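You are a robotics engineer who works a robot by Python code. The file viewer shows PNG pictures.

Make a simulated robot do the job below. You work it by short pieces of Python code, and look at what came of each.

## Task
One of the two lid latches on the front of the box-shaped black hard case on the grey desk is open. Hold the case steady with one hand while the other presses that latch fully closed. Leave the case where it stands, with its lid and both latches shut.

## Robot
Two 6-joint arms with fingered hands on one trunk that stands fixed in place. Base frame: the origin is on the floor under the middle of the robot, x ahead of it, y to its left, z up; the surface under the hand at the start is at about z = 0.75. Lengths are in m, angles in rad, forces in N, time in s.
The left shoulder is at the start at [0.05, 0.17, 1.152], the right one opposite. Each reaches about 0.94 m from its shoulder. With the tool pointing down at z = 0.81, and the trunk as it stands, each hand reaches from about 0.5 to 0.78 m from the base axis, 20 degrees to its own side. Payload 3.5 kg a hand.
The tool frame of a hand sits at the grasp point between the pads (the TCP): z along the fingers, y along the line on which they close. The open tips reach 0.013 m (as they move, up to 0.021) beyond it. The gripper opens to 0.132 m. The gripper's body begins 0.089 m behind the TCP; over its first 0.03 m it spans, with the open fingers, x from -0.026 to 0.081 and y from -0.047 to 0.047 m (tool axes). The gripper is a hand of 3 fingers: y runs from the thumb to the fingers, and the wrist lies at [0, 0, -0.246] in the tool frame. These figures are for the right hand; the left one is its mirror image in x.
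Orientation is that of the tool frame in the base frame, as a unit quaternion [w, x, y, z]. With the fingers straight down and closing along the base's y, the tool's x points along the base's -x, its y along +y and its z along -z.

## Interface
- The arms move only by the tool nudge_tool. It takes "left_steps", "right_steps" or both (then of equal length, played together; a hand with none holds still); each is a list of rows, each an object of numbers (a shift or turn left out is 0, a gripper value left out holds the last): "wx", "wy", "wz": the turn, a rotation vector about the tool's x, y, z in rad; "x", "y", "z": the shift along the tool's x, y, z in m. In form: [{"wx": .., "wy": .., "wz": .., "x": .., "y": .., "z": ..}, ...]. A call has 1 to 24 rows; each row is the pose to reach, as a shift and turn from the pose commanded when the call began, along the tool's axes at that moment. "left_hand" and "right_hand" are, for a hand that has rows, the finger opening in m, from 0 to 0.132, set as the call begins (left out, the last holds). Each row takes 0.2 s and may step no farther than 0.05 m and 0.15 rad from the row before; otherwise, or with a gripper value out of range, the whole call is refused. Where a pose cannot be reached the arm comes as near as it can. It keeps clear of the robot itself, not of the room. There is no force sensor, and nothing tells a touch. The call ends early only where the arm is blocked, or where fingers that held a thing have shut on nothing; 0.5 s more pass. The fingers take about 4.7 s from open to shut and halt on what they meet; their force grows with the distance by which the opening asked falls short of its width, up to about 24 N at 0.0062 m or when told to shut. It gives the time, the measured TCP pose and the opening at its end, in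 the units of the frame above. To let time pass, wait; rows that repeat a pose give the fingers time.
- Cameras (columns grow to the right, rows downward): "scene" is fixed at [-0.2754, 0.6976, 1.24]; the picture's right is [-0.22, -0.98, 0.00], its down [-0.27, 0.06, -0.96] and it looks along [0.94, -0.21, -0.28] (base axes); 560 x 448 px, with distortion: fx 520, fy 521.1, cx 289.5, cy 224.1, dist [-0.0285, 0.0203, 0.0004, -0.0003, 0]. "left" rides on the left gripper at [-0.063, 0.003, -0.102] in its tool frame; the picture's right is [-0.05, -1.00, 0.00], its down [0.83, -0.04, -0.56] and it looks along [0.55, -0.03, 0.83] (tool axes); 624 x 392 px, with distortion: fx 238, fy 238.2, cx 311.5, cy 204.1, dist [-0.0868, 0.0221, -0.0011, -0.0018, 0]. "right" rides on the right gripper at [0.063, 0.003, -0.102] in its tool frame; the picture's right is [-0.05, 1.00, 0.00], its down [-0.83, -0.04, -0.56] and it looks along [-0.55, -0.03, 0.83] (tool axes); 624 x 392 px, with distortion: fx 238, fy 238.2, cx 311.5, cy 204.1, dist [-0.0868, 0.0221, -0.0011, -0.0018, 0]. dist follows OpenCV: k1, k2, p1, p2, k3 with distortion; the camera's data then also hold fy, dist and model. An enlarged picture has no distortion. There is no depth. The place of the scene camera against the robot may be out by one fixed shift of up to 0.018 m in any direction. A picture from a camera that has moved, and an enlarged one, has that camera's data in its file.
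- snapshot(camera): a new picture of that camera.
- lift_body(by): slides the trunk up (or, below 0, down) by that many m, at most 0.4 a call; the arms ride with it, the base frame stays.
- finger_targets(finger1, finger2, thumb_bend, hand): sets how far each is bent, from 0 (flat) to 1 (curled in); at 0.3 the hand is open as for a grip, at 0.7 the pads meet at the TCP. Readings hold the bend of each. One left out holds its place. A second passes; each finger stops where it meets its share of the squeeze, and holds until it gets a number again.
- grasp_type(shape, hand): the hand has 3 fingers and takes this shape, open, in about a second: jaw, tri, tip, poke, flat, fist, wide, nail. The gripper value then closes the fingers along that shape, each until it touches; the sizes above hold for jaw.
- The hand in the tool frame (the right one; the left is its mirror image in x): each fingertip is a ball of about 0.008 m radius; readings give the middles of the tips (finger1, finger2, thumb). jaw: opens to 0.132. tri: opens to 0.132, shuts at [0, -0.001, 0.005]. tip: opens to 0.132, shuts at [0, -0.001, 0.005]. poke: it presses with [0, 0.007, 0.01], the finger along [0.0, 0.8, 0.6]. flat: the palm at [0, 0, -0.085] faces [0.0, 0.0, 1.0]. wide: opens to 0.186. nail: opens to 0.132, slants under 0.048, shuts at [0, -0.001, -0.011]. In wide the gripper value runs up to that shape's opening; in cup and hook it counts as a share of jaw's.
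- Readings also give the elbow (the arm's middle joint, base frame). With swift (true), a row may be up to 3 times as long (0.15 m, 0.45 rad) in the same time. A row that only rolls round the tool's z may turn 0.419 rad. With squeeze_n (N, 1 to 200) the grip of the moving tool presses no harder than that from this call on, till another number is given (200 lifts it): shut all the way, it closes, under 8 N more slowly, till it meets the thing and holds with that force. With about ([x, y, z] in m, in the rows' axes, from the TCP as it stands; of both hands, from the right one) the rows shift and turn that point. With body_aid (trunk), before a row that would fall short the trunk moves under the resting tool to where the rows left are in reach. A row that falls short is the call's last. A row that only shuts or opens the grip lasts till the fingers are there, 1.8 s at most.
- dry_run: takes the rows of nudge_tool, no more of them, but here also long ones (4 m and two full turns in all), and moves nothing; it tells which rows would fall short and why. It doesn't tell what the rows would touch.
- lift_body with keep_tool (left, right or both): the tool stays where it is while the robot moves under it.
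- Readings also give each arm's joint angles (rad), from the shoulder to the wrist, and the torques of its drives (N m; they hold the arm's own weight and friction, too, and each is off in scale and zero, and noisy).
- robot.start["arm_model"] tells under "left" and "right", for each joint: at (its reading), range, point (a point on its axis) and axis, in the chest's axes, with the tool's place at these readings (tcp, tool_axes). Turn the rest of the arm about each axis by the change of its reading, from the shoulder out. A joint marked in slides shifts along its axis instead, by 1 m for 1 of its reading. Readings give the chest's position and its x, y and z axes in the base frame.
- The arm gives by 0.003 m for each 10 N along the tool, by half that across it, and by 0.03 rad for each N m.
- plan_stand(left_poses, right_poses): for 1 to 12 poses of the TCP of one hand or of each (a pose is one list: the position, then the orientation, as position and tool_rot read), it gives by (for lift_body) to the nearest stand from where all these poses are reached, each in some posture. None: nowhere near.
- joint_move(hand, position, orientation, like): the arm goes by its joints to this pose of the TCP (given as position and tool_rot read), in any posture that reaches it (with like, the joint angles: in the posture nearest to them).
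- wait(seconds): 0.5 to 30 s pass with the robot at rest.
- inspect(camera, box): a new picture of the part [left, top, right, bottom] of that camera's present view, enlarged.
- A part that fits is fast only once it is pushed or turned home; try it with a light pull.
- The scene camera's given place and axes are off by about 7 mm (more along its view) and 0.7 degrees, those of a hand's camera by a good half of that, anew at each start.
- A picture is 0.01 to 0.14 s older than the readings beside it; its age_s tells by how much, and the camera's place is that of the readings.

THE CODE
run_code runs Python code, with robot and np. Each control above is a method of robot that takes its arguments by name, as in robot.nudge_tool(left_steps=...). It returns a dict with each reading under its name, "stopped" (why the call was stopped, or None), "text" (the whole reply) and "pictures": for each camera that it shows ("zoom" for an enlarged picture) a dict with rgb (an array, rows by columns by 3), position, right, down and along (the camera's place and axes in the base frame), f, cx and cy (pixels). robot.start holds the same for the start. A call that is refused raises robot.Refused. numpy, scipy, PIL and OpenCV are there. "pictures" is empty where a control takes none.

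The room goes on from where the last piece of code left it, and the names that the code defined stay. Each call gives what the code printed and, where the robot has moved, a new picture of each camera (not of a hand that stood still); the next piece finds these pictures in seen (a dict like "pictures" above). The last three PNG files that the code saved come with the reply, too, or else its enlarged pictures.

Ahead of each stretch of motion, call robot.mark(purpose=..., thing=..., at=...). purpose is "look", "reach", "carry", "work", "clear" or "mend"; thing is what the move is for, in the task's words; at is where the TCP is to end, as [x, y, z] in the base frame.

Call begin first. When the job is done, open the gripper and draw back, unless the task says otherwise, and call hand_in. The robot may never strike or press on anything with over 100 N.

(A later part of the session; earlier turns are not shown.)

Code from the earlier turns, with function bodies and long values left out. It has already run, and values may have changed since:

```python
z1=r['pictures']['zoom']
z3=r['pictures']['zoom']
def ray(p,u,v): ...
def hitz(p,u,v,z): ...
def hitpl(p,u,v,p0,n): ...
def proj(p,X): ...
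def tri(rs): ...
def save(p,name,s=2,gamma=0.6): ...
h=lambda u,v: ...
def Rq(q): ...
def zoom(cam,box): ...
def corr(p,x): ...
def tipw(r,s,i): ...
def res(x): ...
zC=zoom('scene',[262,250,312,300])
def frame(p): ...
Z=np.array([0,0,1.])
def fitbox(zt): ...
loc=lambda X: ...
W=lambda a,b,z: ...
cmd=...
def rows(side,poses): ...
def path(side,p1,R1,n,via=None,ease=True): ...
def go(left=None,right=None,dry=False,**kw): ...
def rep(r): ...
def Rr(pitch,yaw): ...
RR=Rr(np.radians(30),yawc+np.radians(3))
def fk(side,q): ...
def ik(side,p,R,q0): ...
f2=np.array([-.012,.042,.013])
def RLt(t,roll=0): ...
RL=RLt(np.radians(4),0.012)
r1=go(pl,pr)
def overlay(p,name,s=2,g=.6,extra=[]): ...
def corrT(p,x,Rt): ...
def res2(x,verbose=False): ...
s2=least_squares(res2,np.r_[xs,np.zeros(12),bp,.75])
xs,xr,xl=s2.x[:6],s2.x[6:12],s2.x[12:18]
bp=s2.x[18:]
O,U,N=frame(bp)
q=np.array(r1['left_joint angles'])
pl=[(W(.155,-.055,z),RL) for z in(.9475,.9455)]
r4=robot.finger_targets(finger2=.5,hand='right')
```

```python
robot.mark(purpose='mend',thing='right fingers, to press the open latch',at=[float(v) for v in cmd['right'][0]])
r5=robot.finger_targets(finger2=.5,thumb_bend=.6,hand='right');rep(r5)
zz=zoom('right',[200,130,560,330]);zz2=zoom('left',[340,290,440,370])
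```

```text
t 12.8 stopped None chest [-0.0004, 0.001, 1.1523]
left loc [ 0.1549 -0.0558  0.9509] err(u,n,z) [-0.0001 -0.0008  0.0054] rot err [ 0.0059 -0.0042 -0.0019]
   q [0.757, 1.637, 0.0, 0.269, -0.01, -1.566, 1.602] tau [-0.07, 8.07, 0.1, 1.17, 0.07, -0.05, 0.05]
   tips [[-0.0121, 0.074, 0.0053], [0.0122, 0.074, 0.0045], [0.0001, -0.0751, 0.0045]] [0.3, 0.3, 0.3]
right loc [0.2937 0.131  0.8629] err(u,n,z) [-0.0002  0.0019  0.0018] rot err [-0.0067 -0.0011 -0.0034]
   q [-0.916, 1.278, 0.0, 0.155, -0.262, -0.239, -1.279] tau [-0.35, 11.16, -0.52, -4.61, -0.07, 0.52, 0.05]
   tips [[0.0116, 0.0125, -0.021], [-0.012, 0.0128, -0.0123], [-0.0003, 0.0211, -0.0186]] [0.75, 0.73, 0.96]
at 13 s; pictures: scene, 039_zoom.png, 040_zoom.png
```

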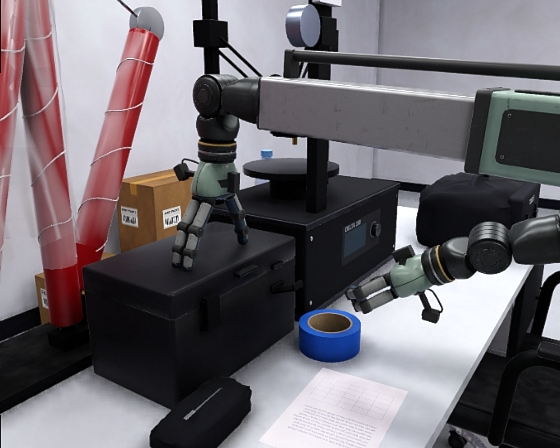

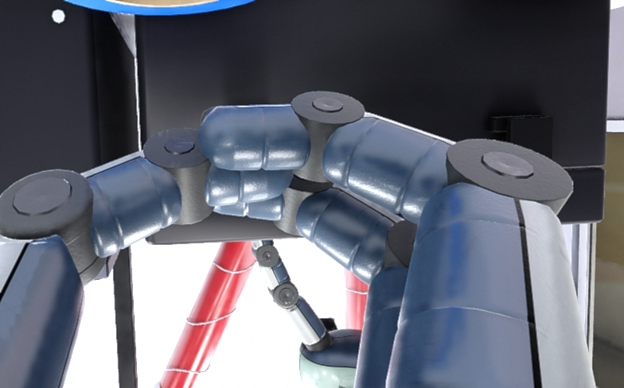

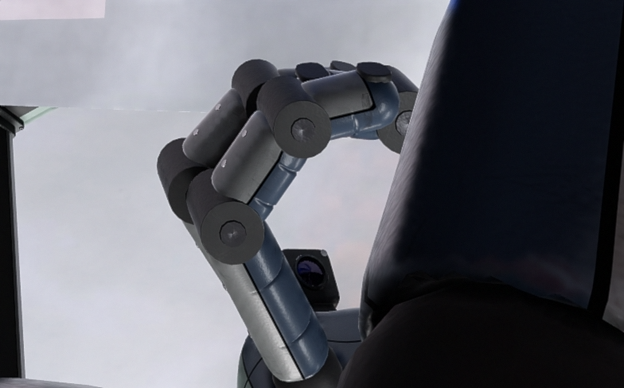

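```python
r6=robot.grasp_type(shape='jaw',hand='right');rep(r6);print(r6['right_width'])
zz=zoom('right',[120,100,560,370]);zz2=zoom('left',[340,290,440,370])
```

```text
t 13.7 stopped None chest [-0.0004, 0.001, 1.1523]
left loc [ 0.1549 -0.0558  0.9509] err(u,n,z) [-0.0001 -0.0008  0.0054] rot err [ 0.0059 -0.0042 -0.0019]
   q [0.757, 1.637, 0.0, 0.269, -0.01, -1.566, 1.602] tau [-0.19, 8.19, 0.23, 1.16, 0.04, -0.05, 0.04]
   tips [[-0.0121, 0.074, 0.0053], [0.0122, 0.074, 0.0045], [0.0001, -0.0751, 0.0045]] [0.3, 0.3, 0.3]
right loc [0.2937 0.131  0.8629] err(u,n,z) [-0.0002  0.0019  0.0018] rot err [-0.0051 -0.0004 -0.0043]
   q [-0.916, 1.278, 0.0, 0.155, -0.262, -0.239, -1.279] tau [0.0, 11.14, -0.42, -5.22, -0.04, 0.53, 0.11]
   tips [[0.012, 0.074, 0.0053], [-0.0123, 0.0727, 0.0056], [0.0003, -0.0719, 0.0061]] [0.3, 0.3, 0.3]
0.1321
at 14 s; pictures: scene, right, 043_zoom.png, 044_zoom.png
```

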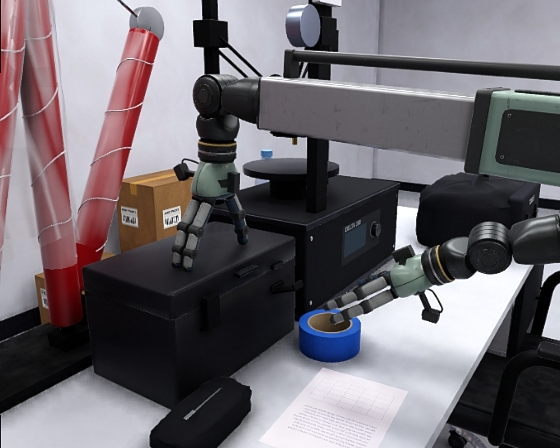

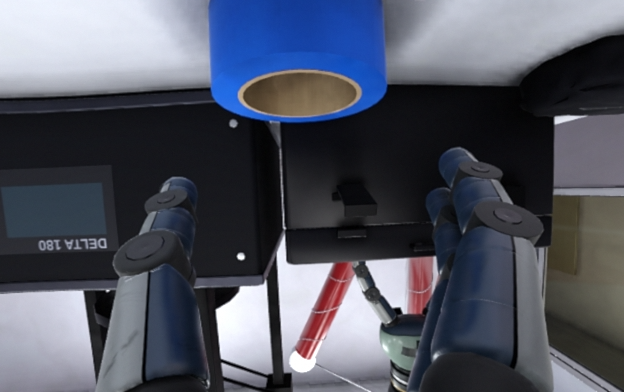

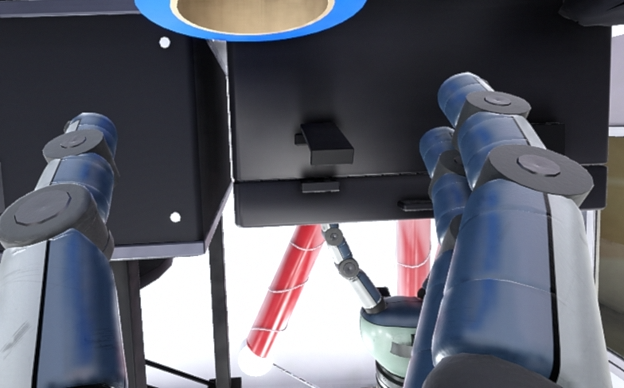

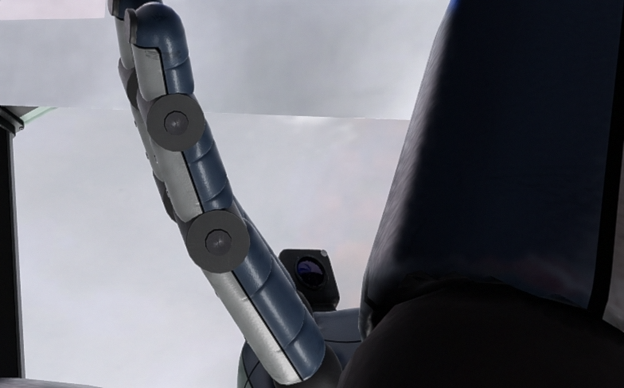

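```python
cz=corrT(zz,xr,Rq(r6['right_tool_rot']))
for nm,X in [('tip near',W(.2347,.0513,.8735)),('tip far',W(.262,.0513,.8735)),('hook near',W(.2345,.0474,.8848)),('hook far',W(.262,.0474,.8847))]:print(nm,proj(cz,X))
ok=np.linalg.norm(proj(cz,W(.2347,.0513,.8735))-[354,150])<6 and np.linalg.norm(proj(cz,W(.262,.0474,.8847))-[311,164])<6
print(ok)
f2=np.array([-.012,.033,.012]);off=.002*N+.002*Z
UL=.2483
def fp(n,z,u=UL):return (W(u,n,z)-RR@f2-off,RR)
if ok:
    pr=path('right',fp(.047,.854)[0],RR,11,via=fp(.085,.852)[0])
    pl=path('left',W(.155,-.055,.9425),RL,11)
    robot.mark(purpose='reach',thing='open latch of the black hard case',at=[float(v) for v in pr[-1][0]])
    r7=go(pl,pr,right_hand=.05);print(r7['right_width'],loc(tipw(r7,'right',1)))
    s4=zoom('scene',[250,245,350,325]);zz=zoom('right',[230,130,450,330])
```

```text
tip near [353.1361 147.99  ]
tip far [311.3453 149.6397]
hook near [351.9432 164.5691]
hook far [310.7912 166.111 ]
True
t 16.7 stopped None chest [-0.0009, 0.0007, 1.152]
left loc [ 0.1551 -0.0558  0.9507] err(u,n,z) [ 0.0001 -0.0008  0.0082] rot err [ 0.0059 -0.0042 -0.0019]
   q [0.757, 1.635, 0.0, 0.269, -0.01, -1.564, 1.602] tau [-0.67, 4.56, 0.19, 0.68, 0.3, -0.11, 0.03]
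   tips [[-0.0121, 0.074, 0.0053], [0.0122, 0.074, 0.0045], [0.0001, -0.0751, 0.0045]] [0.3, 0.3, 0.3]
right loc [0.282  0.06   0.8481] err(u,n,z) [-0.0002  0.0005  0.0005] rot err [-0.0051 -0.0004 -0.0043]
   q [-0.922, 1.288, 0.0, 0.229, -0.271, -0.251, -1.271] tau [-0.27, 12.51, -0.59, -4.38, -0.16, 0.58, 0.11]
   tips [[0.012, 0.0329, 0.0052], [-0.0119, 0.0332, 0.005], [0.0002, -0.0332, 0.0044]] [0.55, 0.55, 0.55]
0.051 [0.2482 0.0518 0.8559]
at 17 s; pictures: scene, right, 047_zoom.png, 048_zoom.png
```

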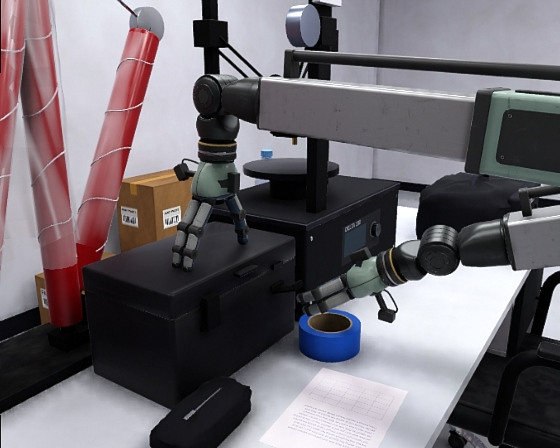

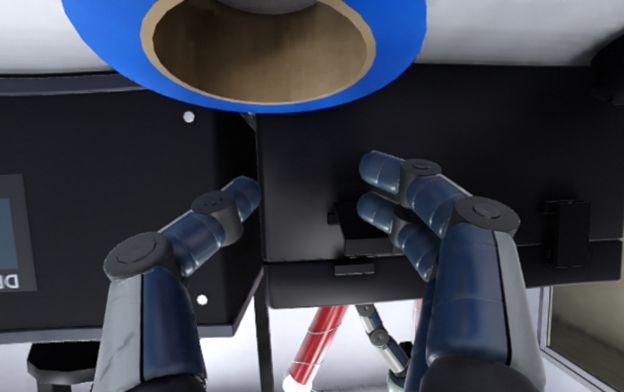

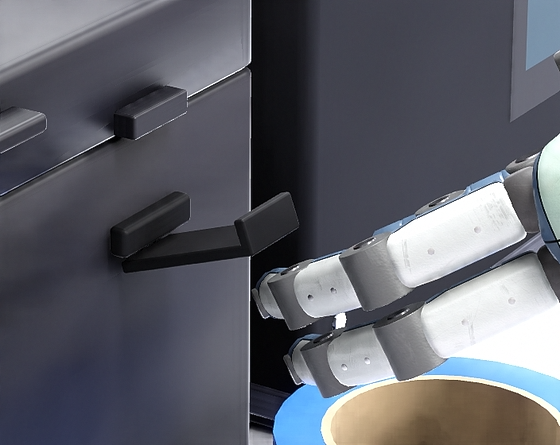

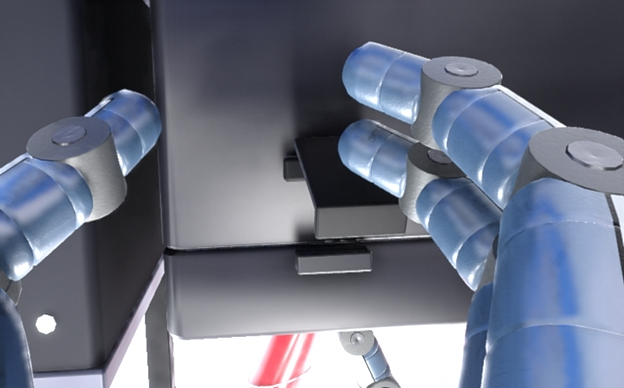

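```python
f2=np.array([-.012,.033,.005]);off=.001*N+.001*Z
def arc(th,s=.038,o=.020):
    t=np.radians(th);return .002+s*np.sin(t)+o*np.cos(t),.8675+s*np.cos(t)-o*np.sin(t)
pr=[fp(.0455,.8555)]+[fp(*arc(t)) for t in(70,60,49,38,27,17,9,4,0)]+[fp(.020,.9055),fp(.0185,.9055)]
robot.mark(purpose='work',thing='press the open latch closed while the left hand holds the case',at=[float(v) for v in pr[-1][0]])
r8=go(None,pr);print(loc(tipw(r8,'right',1)))
s5=zoom('scene',[255,245,315,300]);zz=zoom('right',[280,130,450,290]);s6=zoom('scene',[70,200,330,410])
save(s5,'a.png',2,.7);save(zz,'b.png',1.5,.7);overlay(corr(s6,xs),'c.png')
```

```text
t 19.7 stopped None chest [-0.0011, 0.0004, 1.1519]
left loc [ 0.155  -0.0561  0.9508] err(u,n,z) [ 0.     -0.0011  0.0083] rot err [ 0.0047 -0.0068 -0.0037]
   q [0.757, 1.635, 0.0, 0.271, -0.012, -1.562, 1.604] tau [-0.73, 4.84, 0.13, -1.66, 0.18, -0.76, 0.04]
   tips [[-0.0121, 0.074, 0.0053], [0.0122, 0.074, 0.0045], [0.0001, -0.0751, 0.0045]] [0.3, 0.3, 0.3]
right loc [0.2812 0.0315 0.8968] err(u,n,z) [-0.0006  0.0054  0.0002] rot err [-0.0106  0.0008 -0.0085]
   q [-0.913, 1.37, 0.0, 0.246, -0.166, -0.33, -1.384] tau [0.76, 16.07, -0.33, 2.49, -0.06, 1.65, 0.22]
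   tips [[0.012, 0.0329, 0.0052], [-0.011, 0.0319, 0.0043], [0.0002, -0.0332, 0.0044]] [0.55, 0.56, 0.55]
[0.2487 0.0244 0.9041]
at 20 s; pictures: scene, right, a.png, b.png, c.png
```

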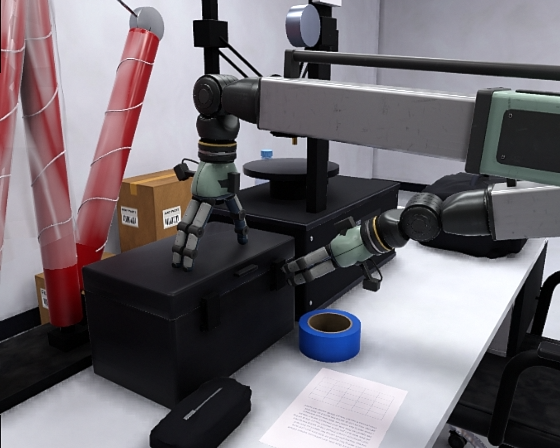

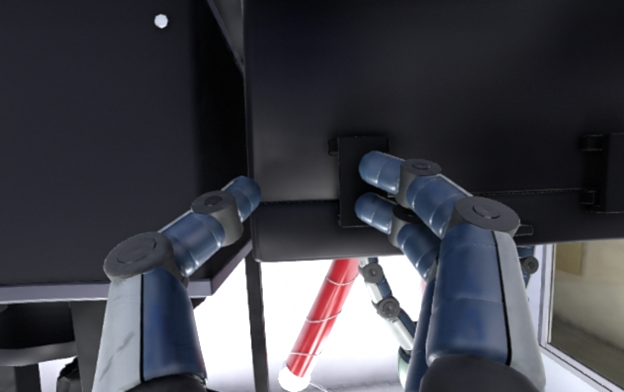

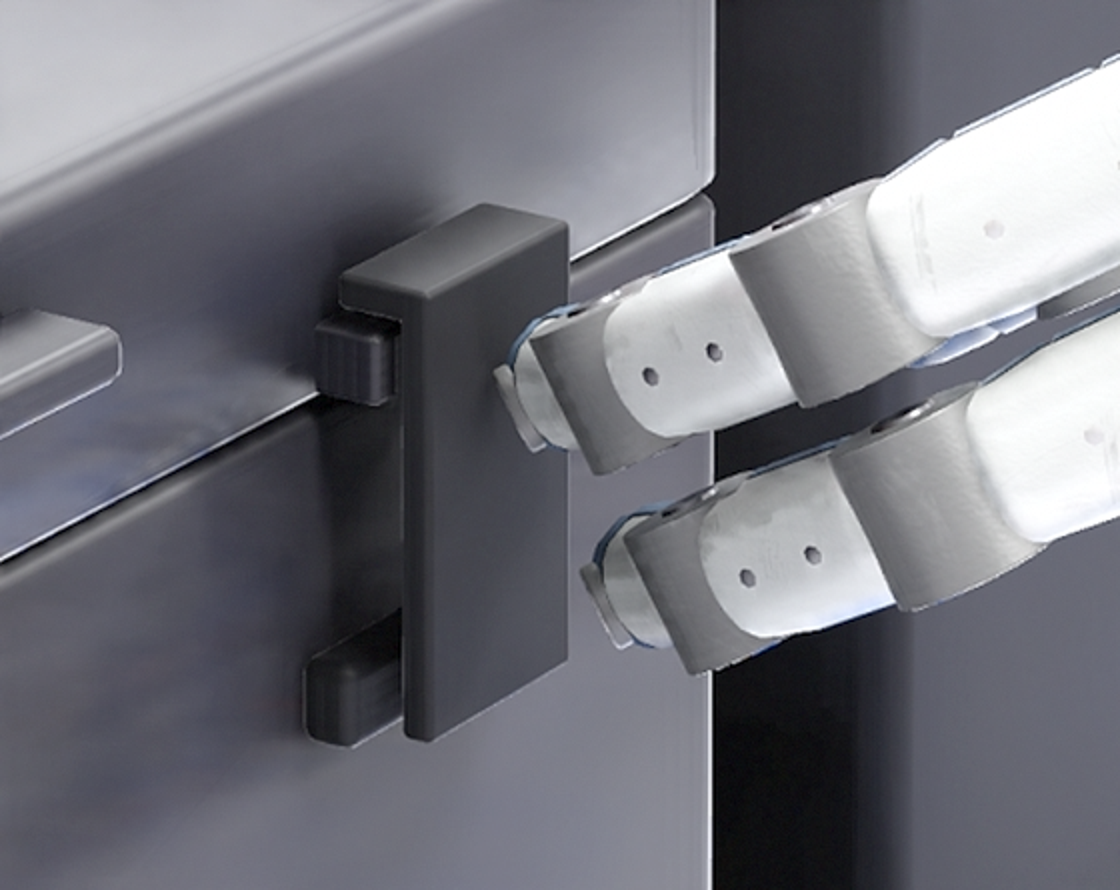

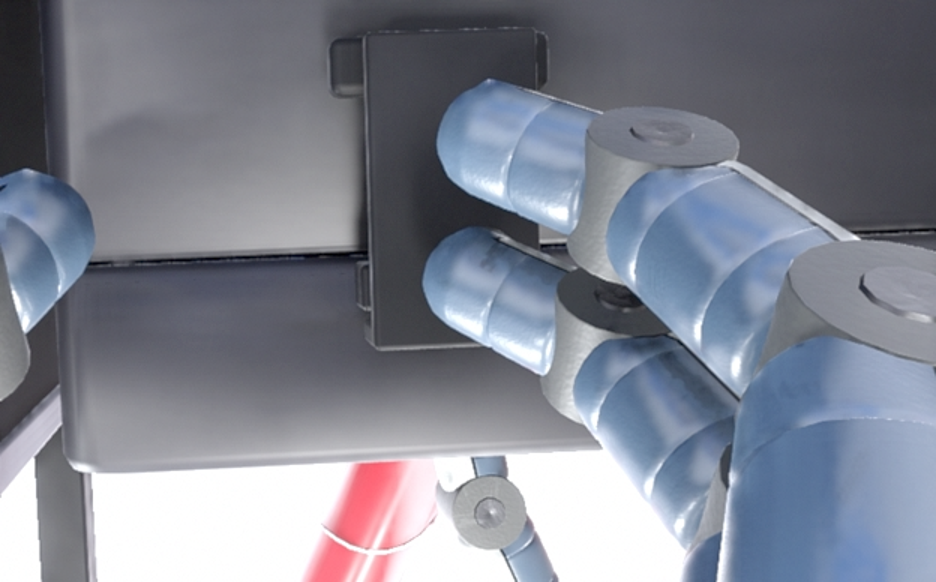

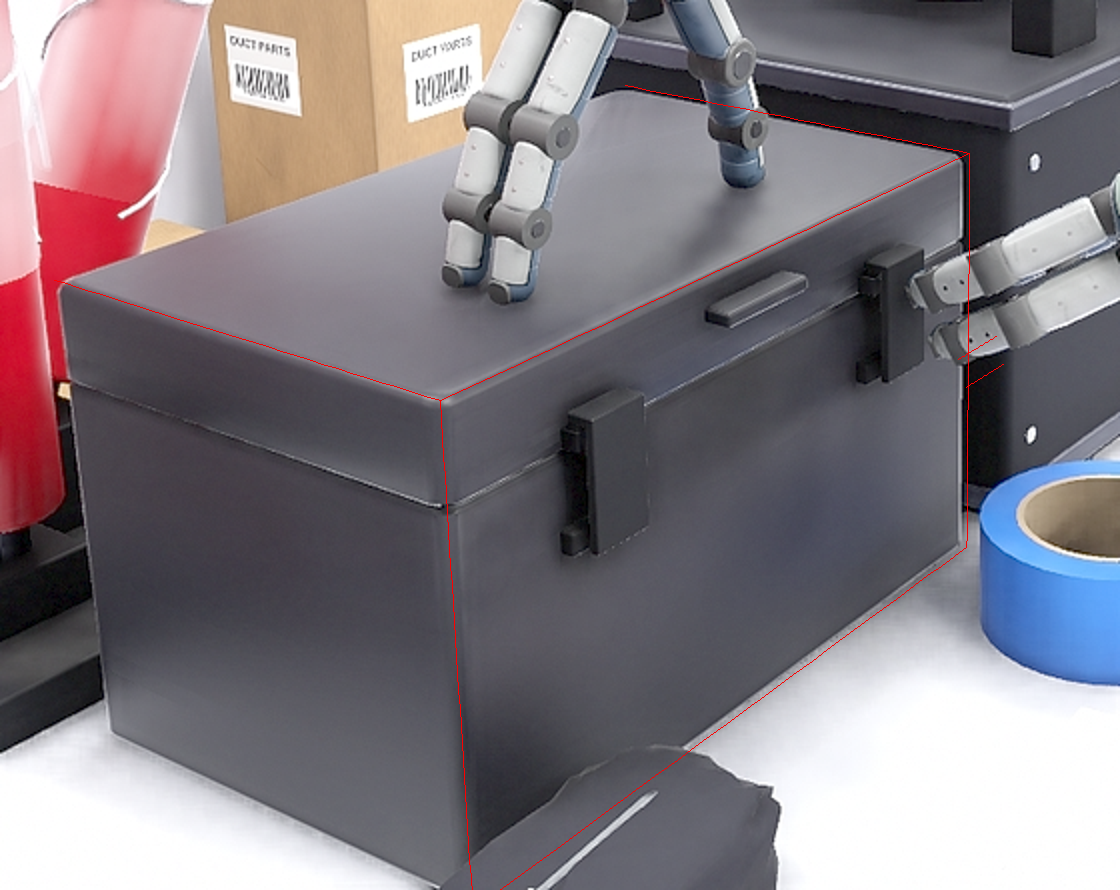

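```python
c5=corr(s5,xs)
a=loc(hitpl(c5,*h(428,297),W(.2345,0,0),U));b=loc(hitpl(c5,*h(428,742),W(.2345,0,0),U));print(a,b,np.degrees(np.arctan2(a[1]-b[1],a[2]-b[2])))
a=loc(hitpl(c5,*h(569,222),W(.262,0,0),U));b=loc(hitpl(c5,*h(567,660),W(.262,0,0),U));print(a,b,np.degrees(np.arctan2(a[1]-b[1],a[2]-b[2])))
c3=corr(z3,xs)
a=loc(hitpl(c3,276.5,186,W(.084,0,0),U));b=loc(hitpl(c3,283,359,W(.084,0,0),U));print('other',a,b,np.degrees(np.arctan2(a[1]-b[1],a[2]-b[2])))
print('keeper now',loc(hitpl(c5,*h(379,405),W(.2335,0,0),U)),'before',loc(hitpl(corr(zC,xs),*h(328,360),W(.2335,0,0),U)))
s7=zoom('scene',[180,280,240,340]);save(s7,'a.png',2,.7)
```

```text
[0.2345 0.0141 0.9162] [0.2345 0.0139 0.8651] 0.21251848586601355
[0.262  0.0138 0.9163] [0.262  0.0137 0.8649] 0.18688015907680636
other [0.084 0.013 0.915] [0.084  0.0131 0.8639] -0.06395596893448094
keeper now [0.2335 0.0084 0.903 ] before [0.2335 0.0087 0.9028]
at 20 s; pictures: a.png
```

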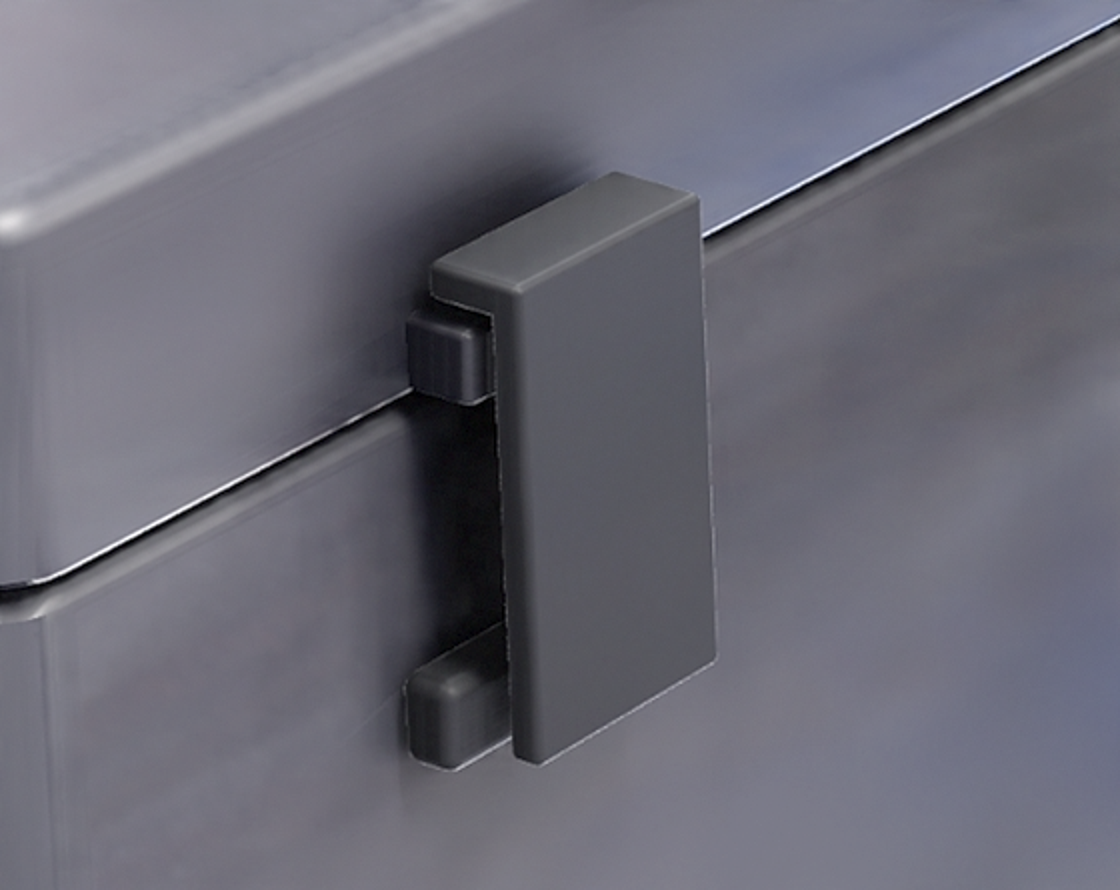

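```python
pr=path('right',fp(.135,.925,u=.26)[0],RR,7)
robot.mark(purpose='clear',thing='closed latch of the black hard case',at=[float(v) for v in pr[-1][0]])
r9=go(None,pr,right_hand=.132)
s8=zoom('scene',[255,245,315,300]);save(s8,'a.png',2,.7)
```

```text
t 21.8 stopped None chest [-0.0008, 0.0006, 1.152]
left loc [ 0.1551 -0.0556  0.9513] err(u,n,z) [ 0.0001 -0.0006  0.0088] rot err [ 0.0047 -0.0068 -0.0037]
   q [0.757, 1.637, 0.0, 0.271, -0.012, -1.564, 1.604] tau [-0.51, 4.24, 0.24, -0.78, 0.08, -0.62, 0.02]
   tips [[-0.0121, 0.074, 0.0053], [0.0119, 0.0742, 0.0052], [0.0001, -0.0751, 0.0045]] [0.3, 0.3, 0.3]
right loc [0.295  0.1448 0.9175] err(u,n,z) [0.0015 0.0023 0.0014] rot err [-0.0054  0.0021 -0.0032]
   q [-0.918, 1.367, 0.0, 0.129, -0.199, -0.326, -1.346] tau [-0.11, 10.93, -0.86, -3.68, -0.09, 0.51, 0.11]
   tips [[0.0123, 0.0734, 0.005], [-0.0123, 0.0733, 0.0049], [0.0001, -0.0752, 0.0046]] [0.3, 0.3, 0.3]
at 22 s; pictures: scene, right, a.png
```

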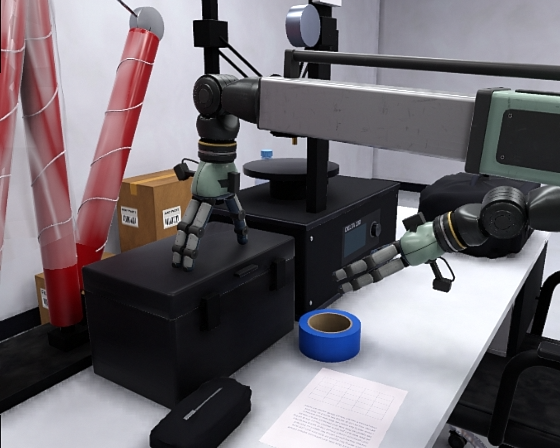

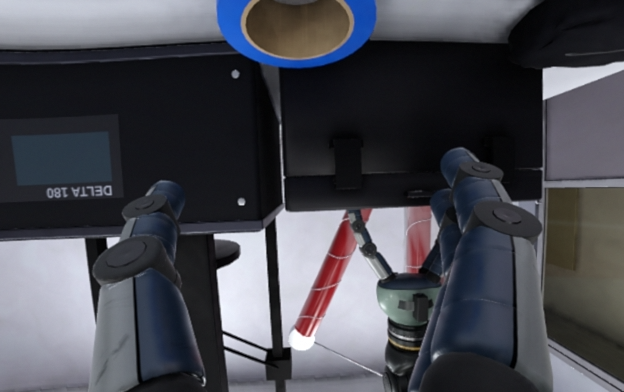

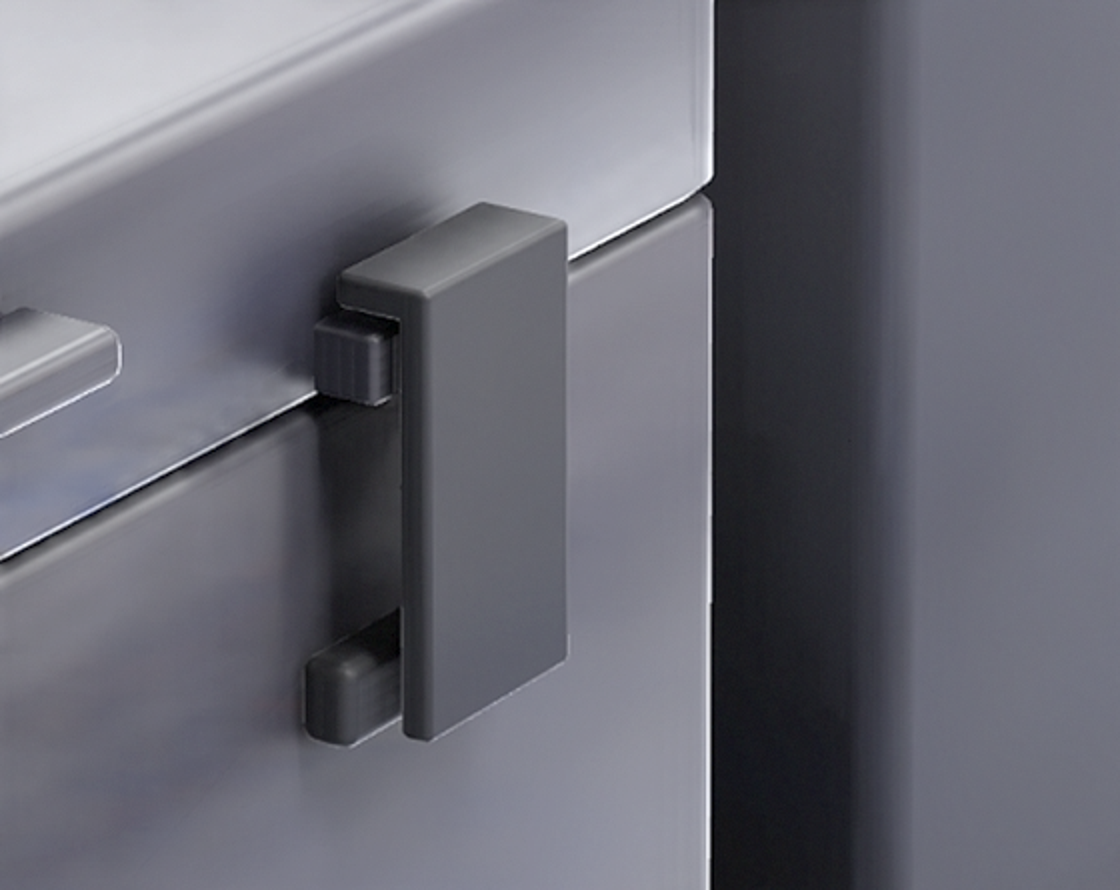

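```python
pl=path('left',W(.135,.0,1.07),RL,7,via=W(.155,-.055,1.01))
robot.mark(purpose='clear',thing='lid of the black hard case',at=[float(v) for v in pl[-1][0]])
r10=go(pl)
s9=zoom('scene',[70,200,330,410]);s10=zoom('scene',[255,245,315,300])
save(np.hstack([z1['rgb'],s9['rgb']]),'a.png',1.3,.7);save(s10,'b.png',2,.7)
```

```text
t 23.8 stopped None chest [-0.0002, 0.0017, 1.1529]
left loc [ 0.1357 -0.0003  1.0714] err(u,n,z) [ 0.0007 -0.0003  0.0014] rot err [-0.002  -0.001  -0.0016]
   q [0.784, 1.827, 0.0, 0.232, -0.014, -1.756, 1.573] tau [0.46, 13.35, 0.24, 7.26, 0.05, -0.01, 0.06]
   tips [[-0.0121, 0.074, 0.0053], [0.0121, 0.0742, 0.0054], [0.0001, -0.0751, 0.0045]] [0.3, 0.3, 0.3]
right loc [0.2937 0.1431 0.9161] err(u,n,z) [ 0.0002  0.0006 -0.    ] rot err [-0.0047  0.0005 -0.0036]
   q [-0.918, 1.368, 0.0, 0.129, -0.199, -0.328, -1.344] tau [0.12, 11.07, -0.48, -3.26, -0.1, 0.52, 0.09]
   tips [[0.0123, 0.0734, 0.005], [-0.0123, 0.0733, 0.0049], [0.0001, -0.0752, 0.0046]] [0.3, 0.3, 0.3]
at 24 s; pictures: scene, left, a.png, b.png
```

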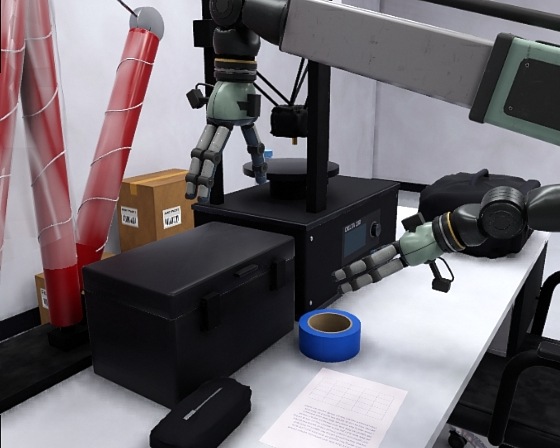

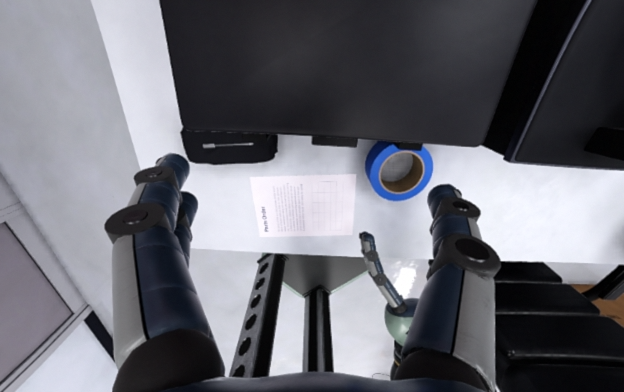

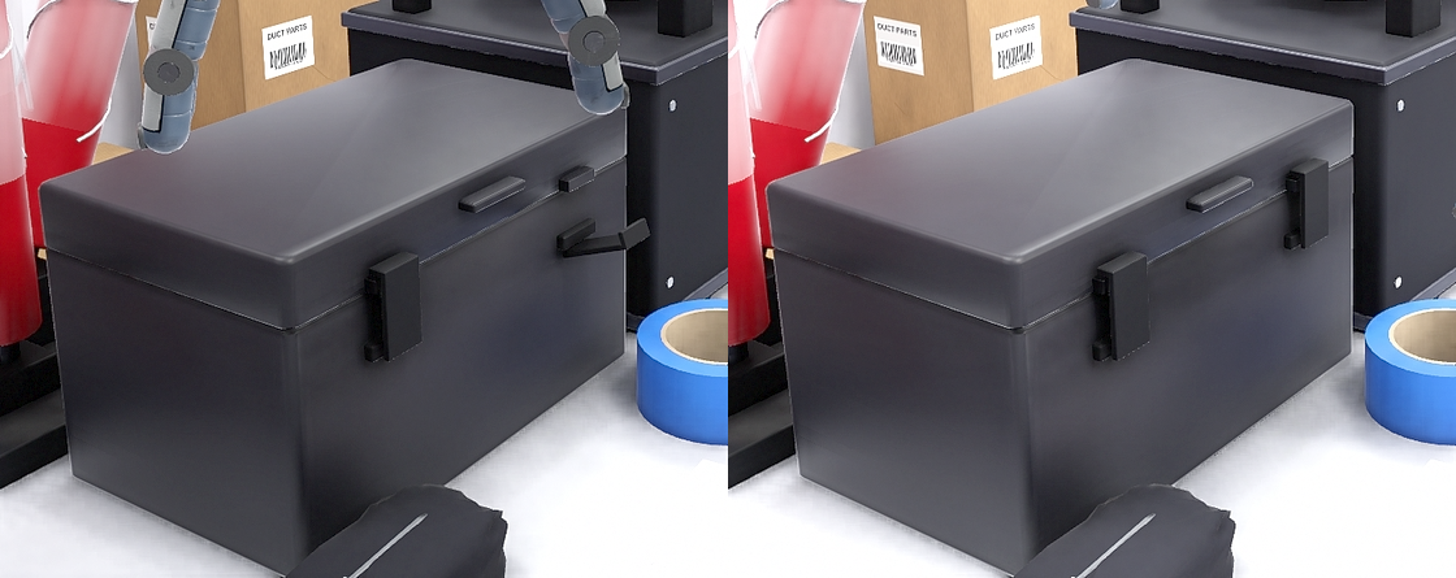

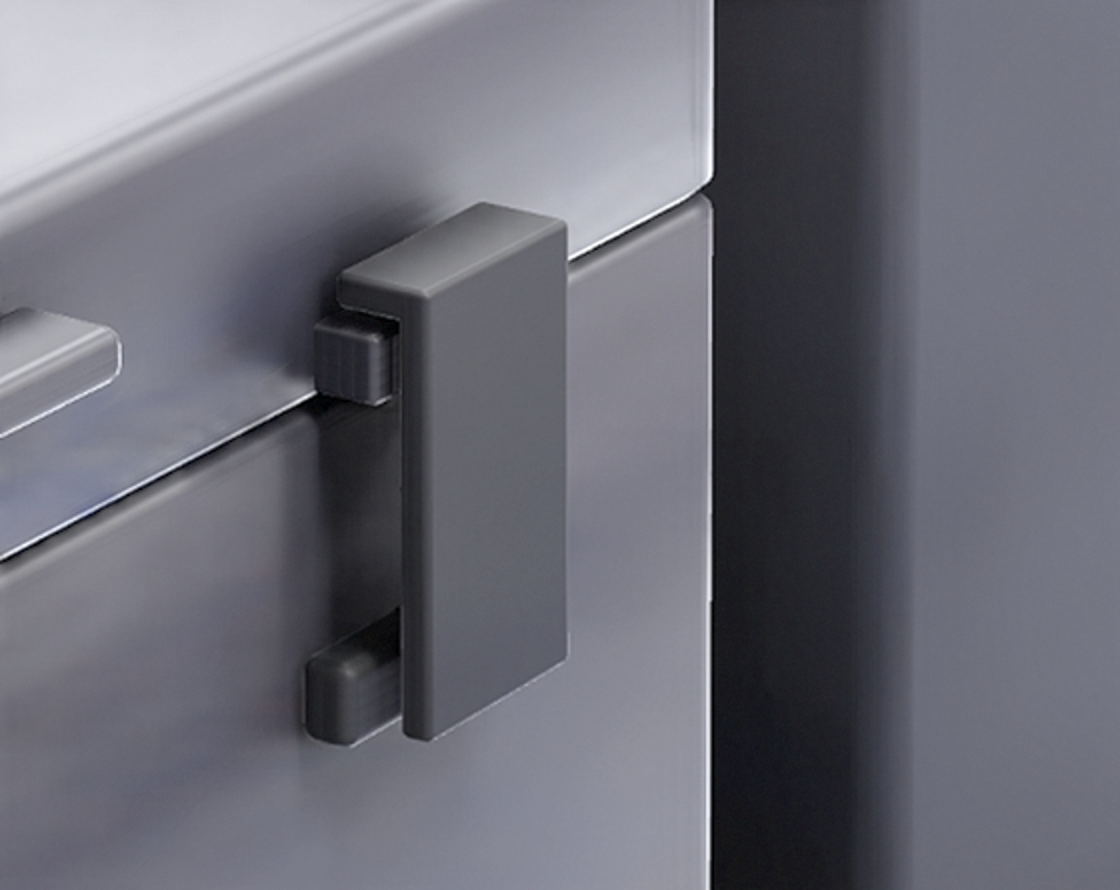

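Request:
hand_in()

```text
Handed in.
```

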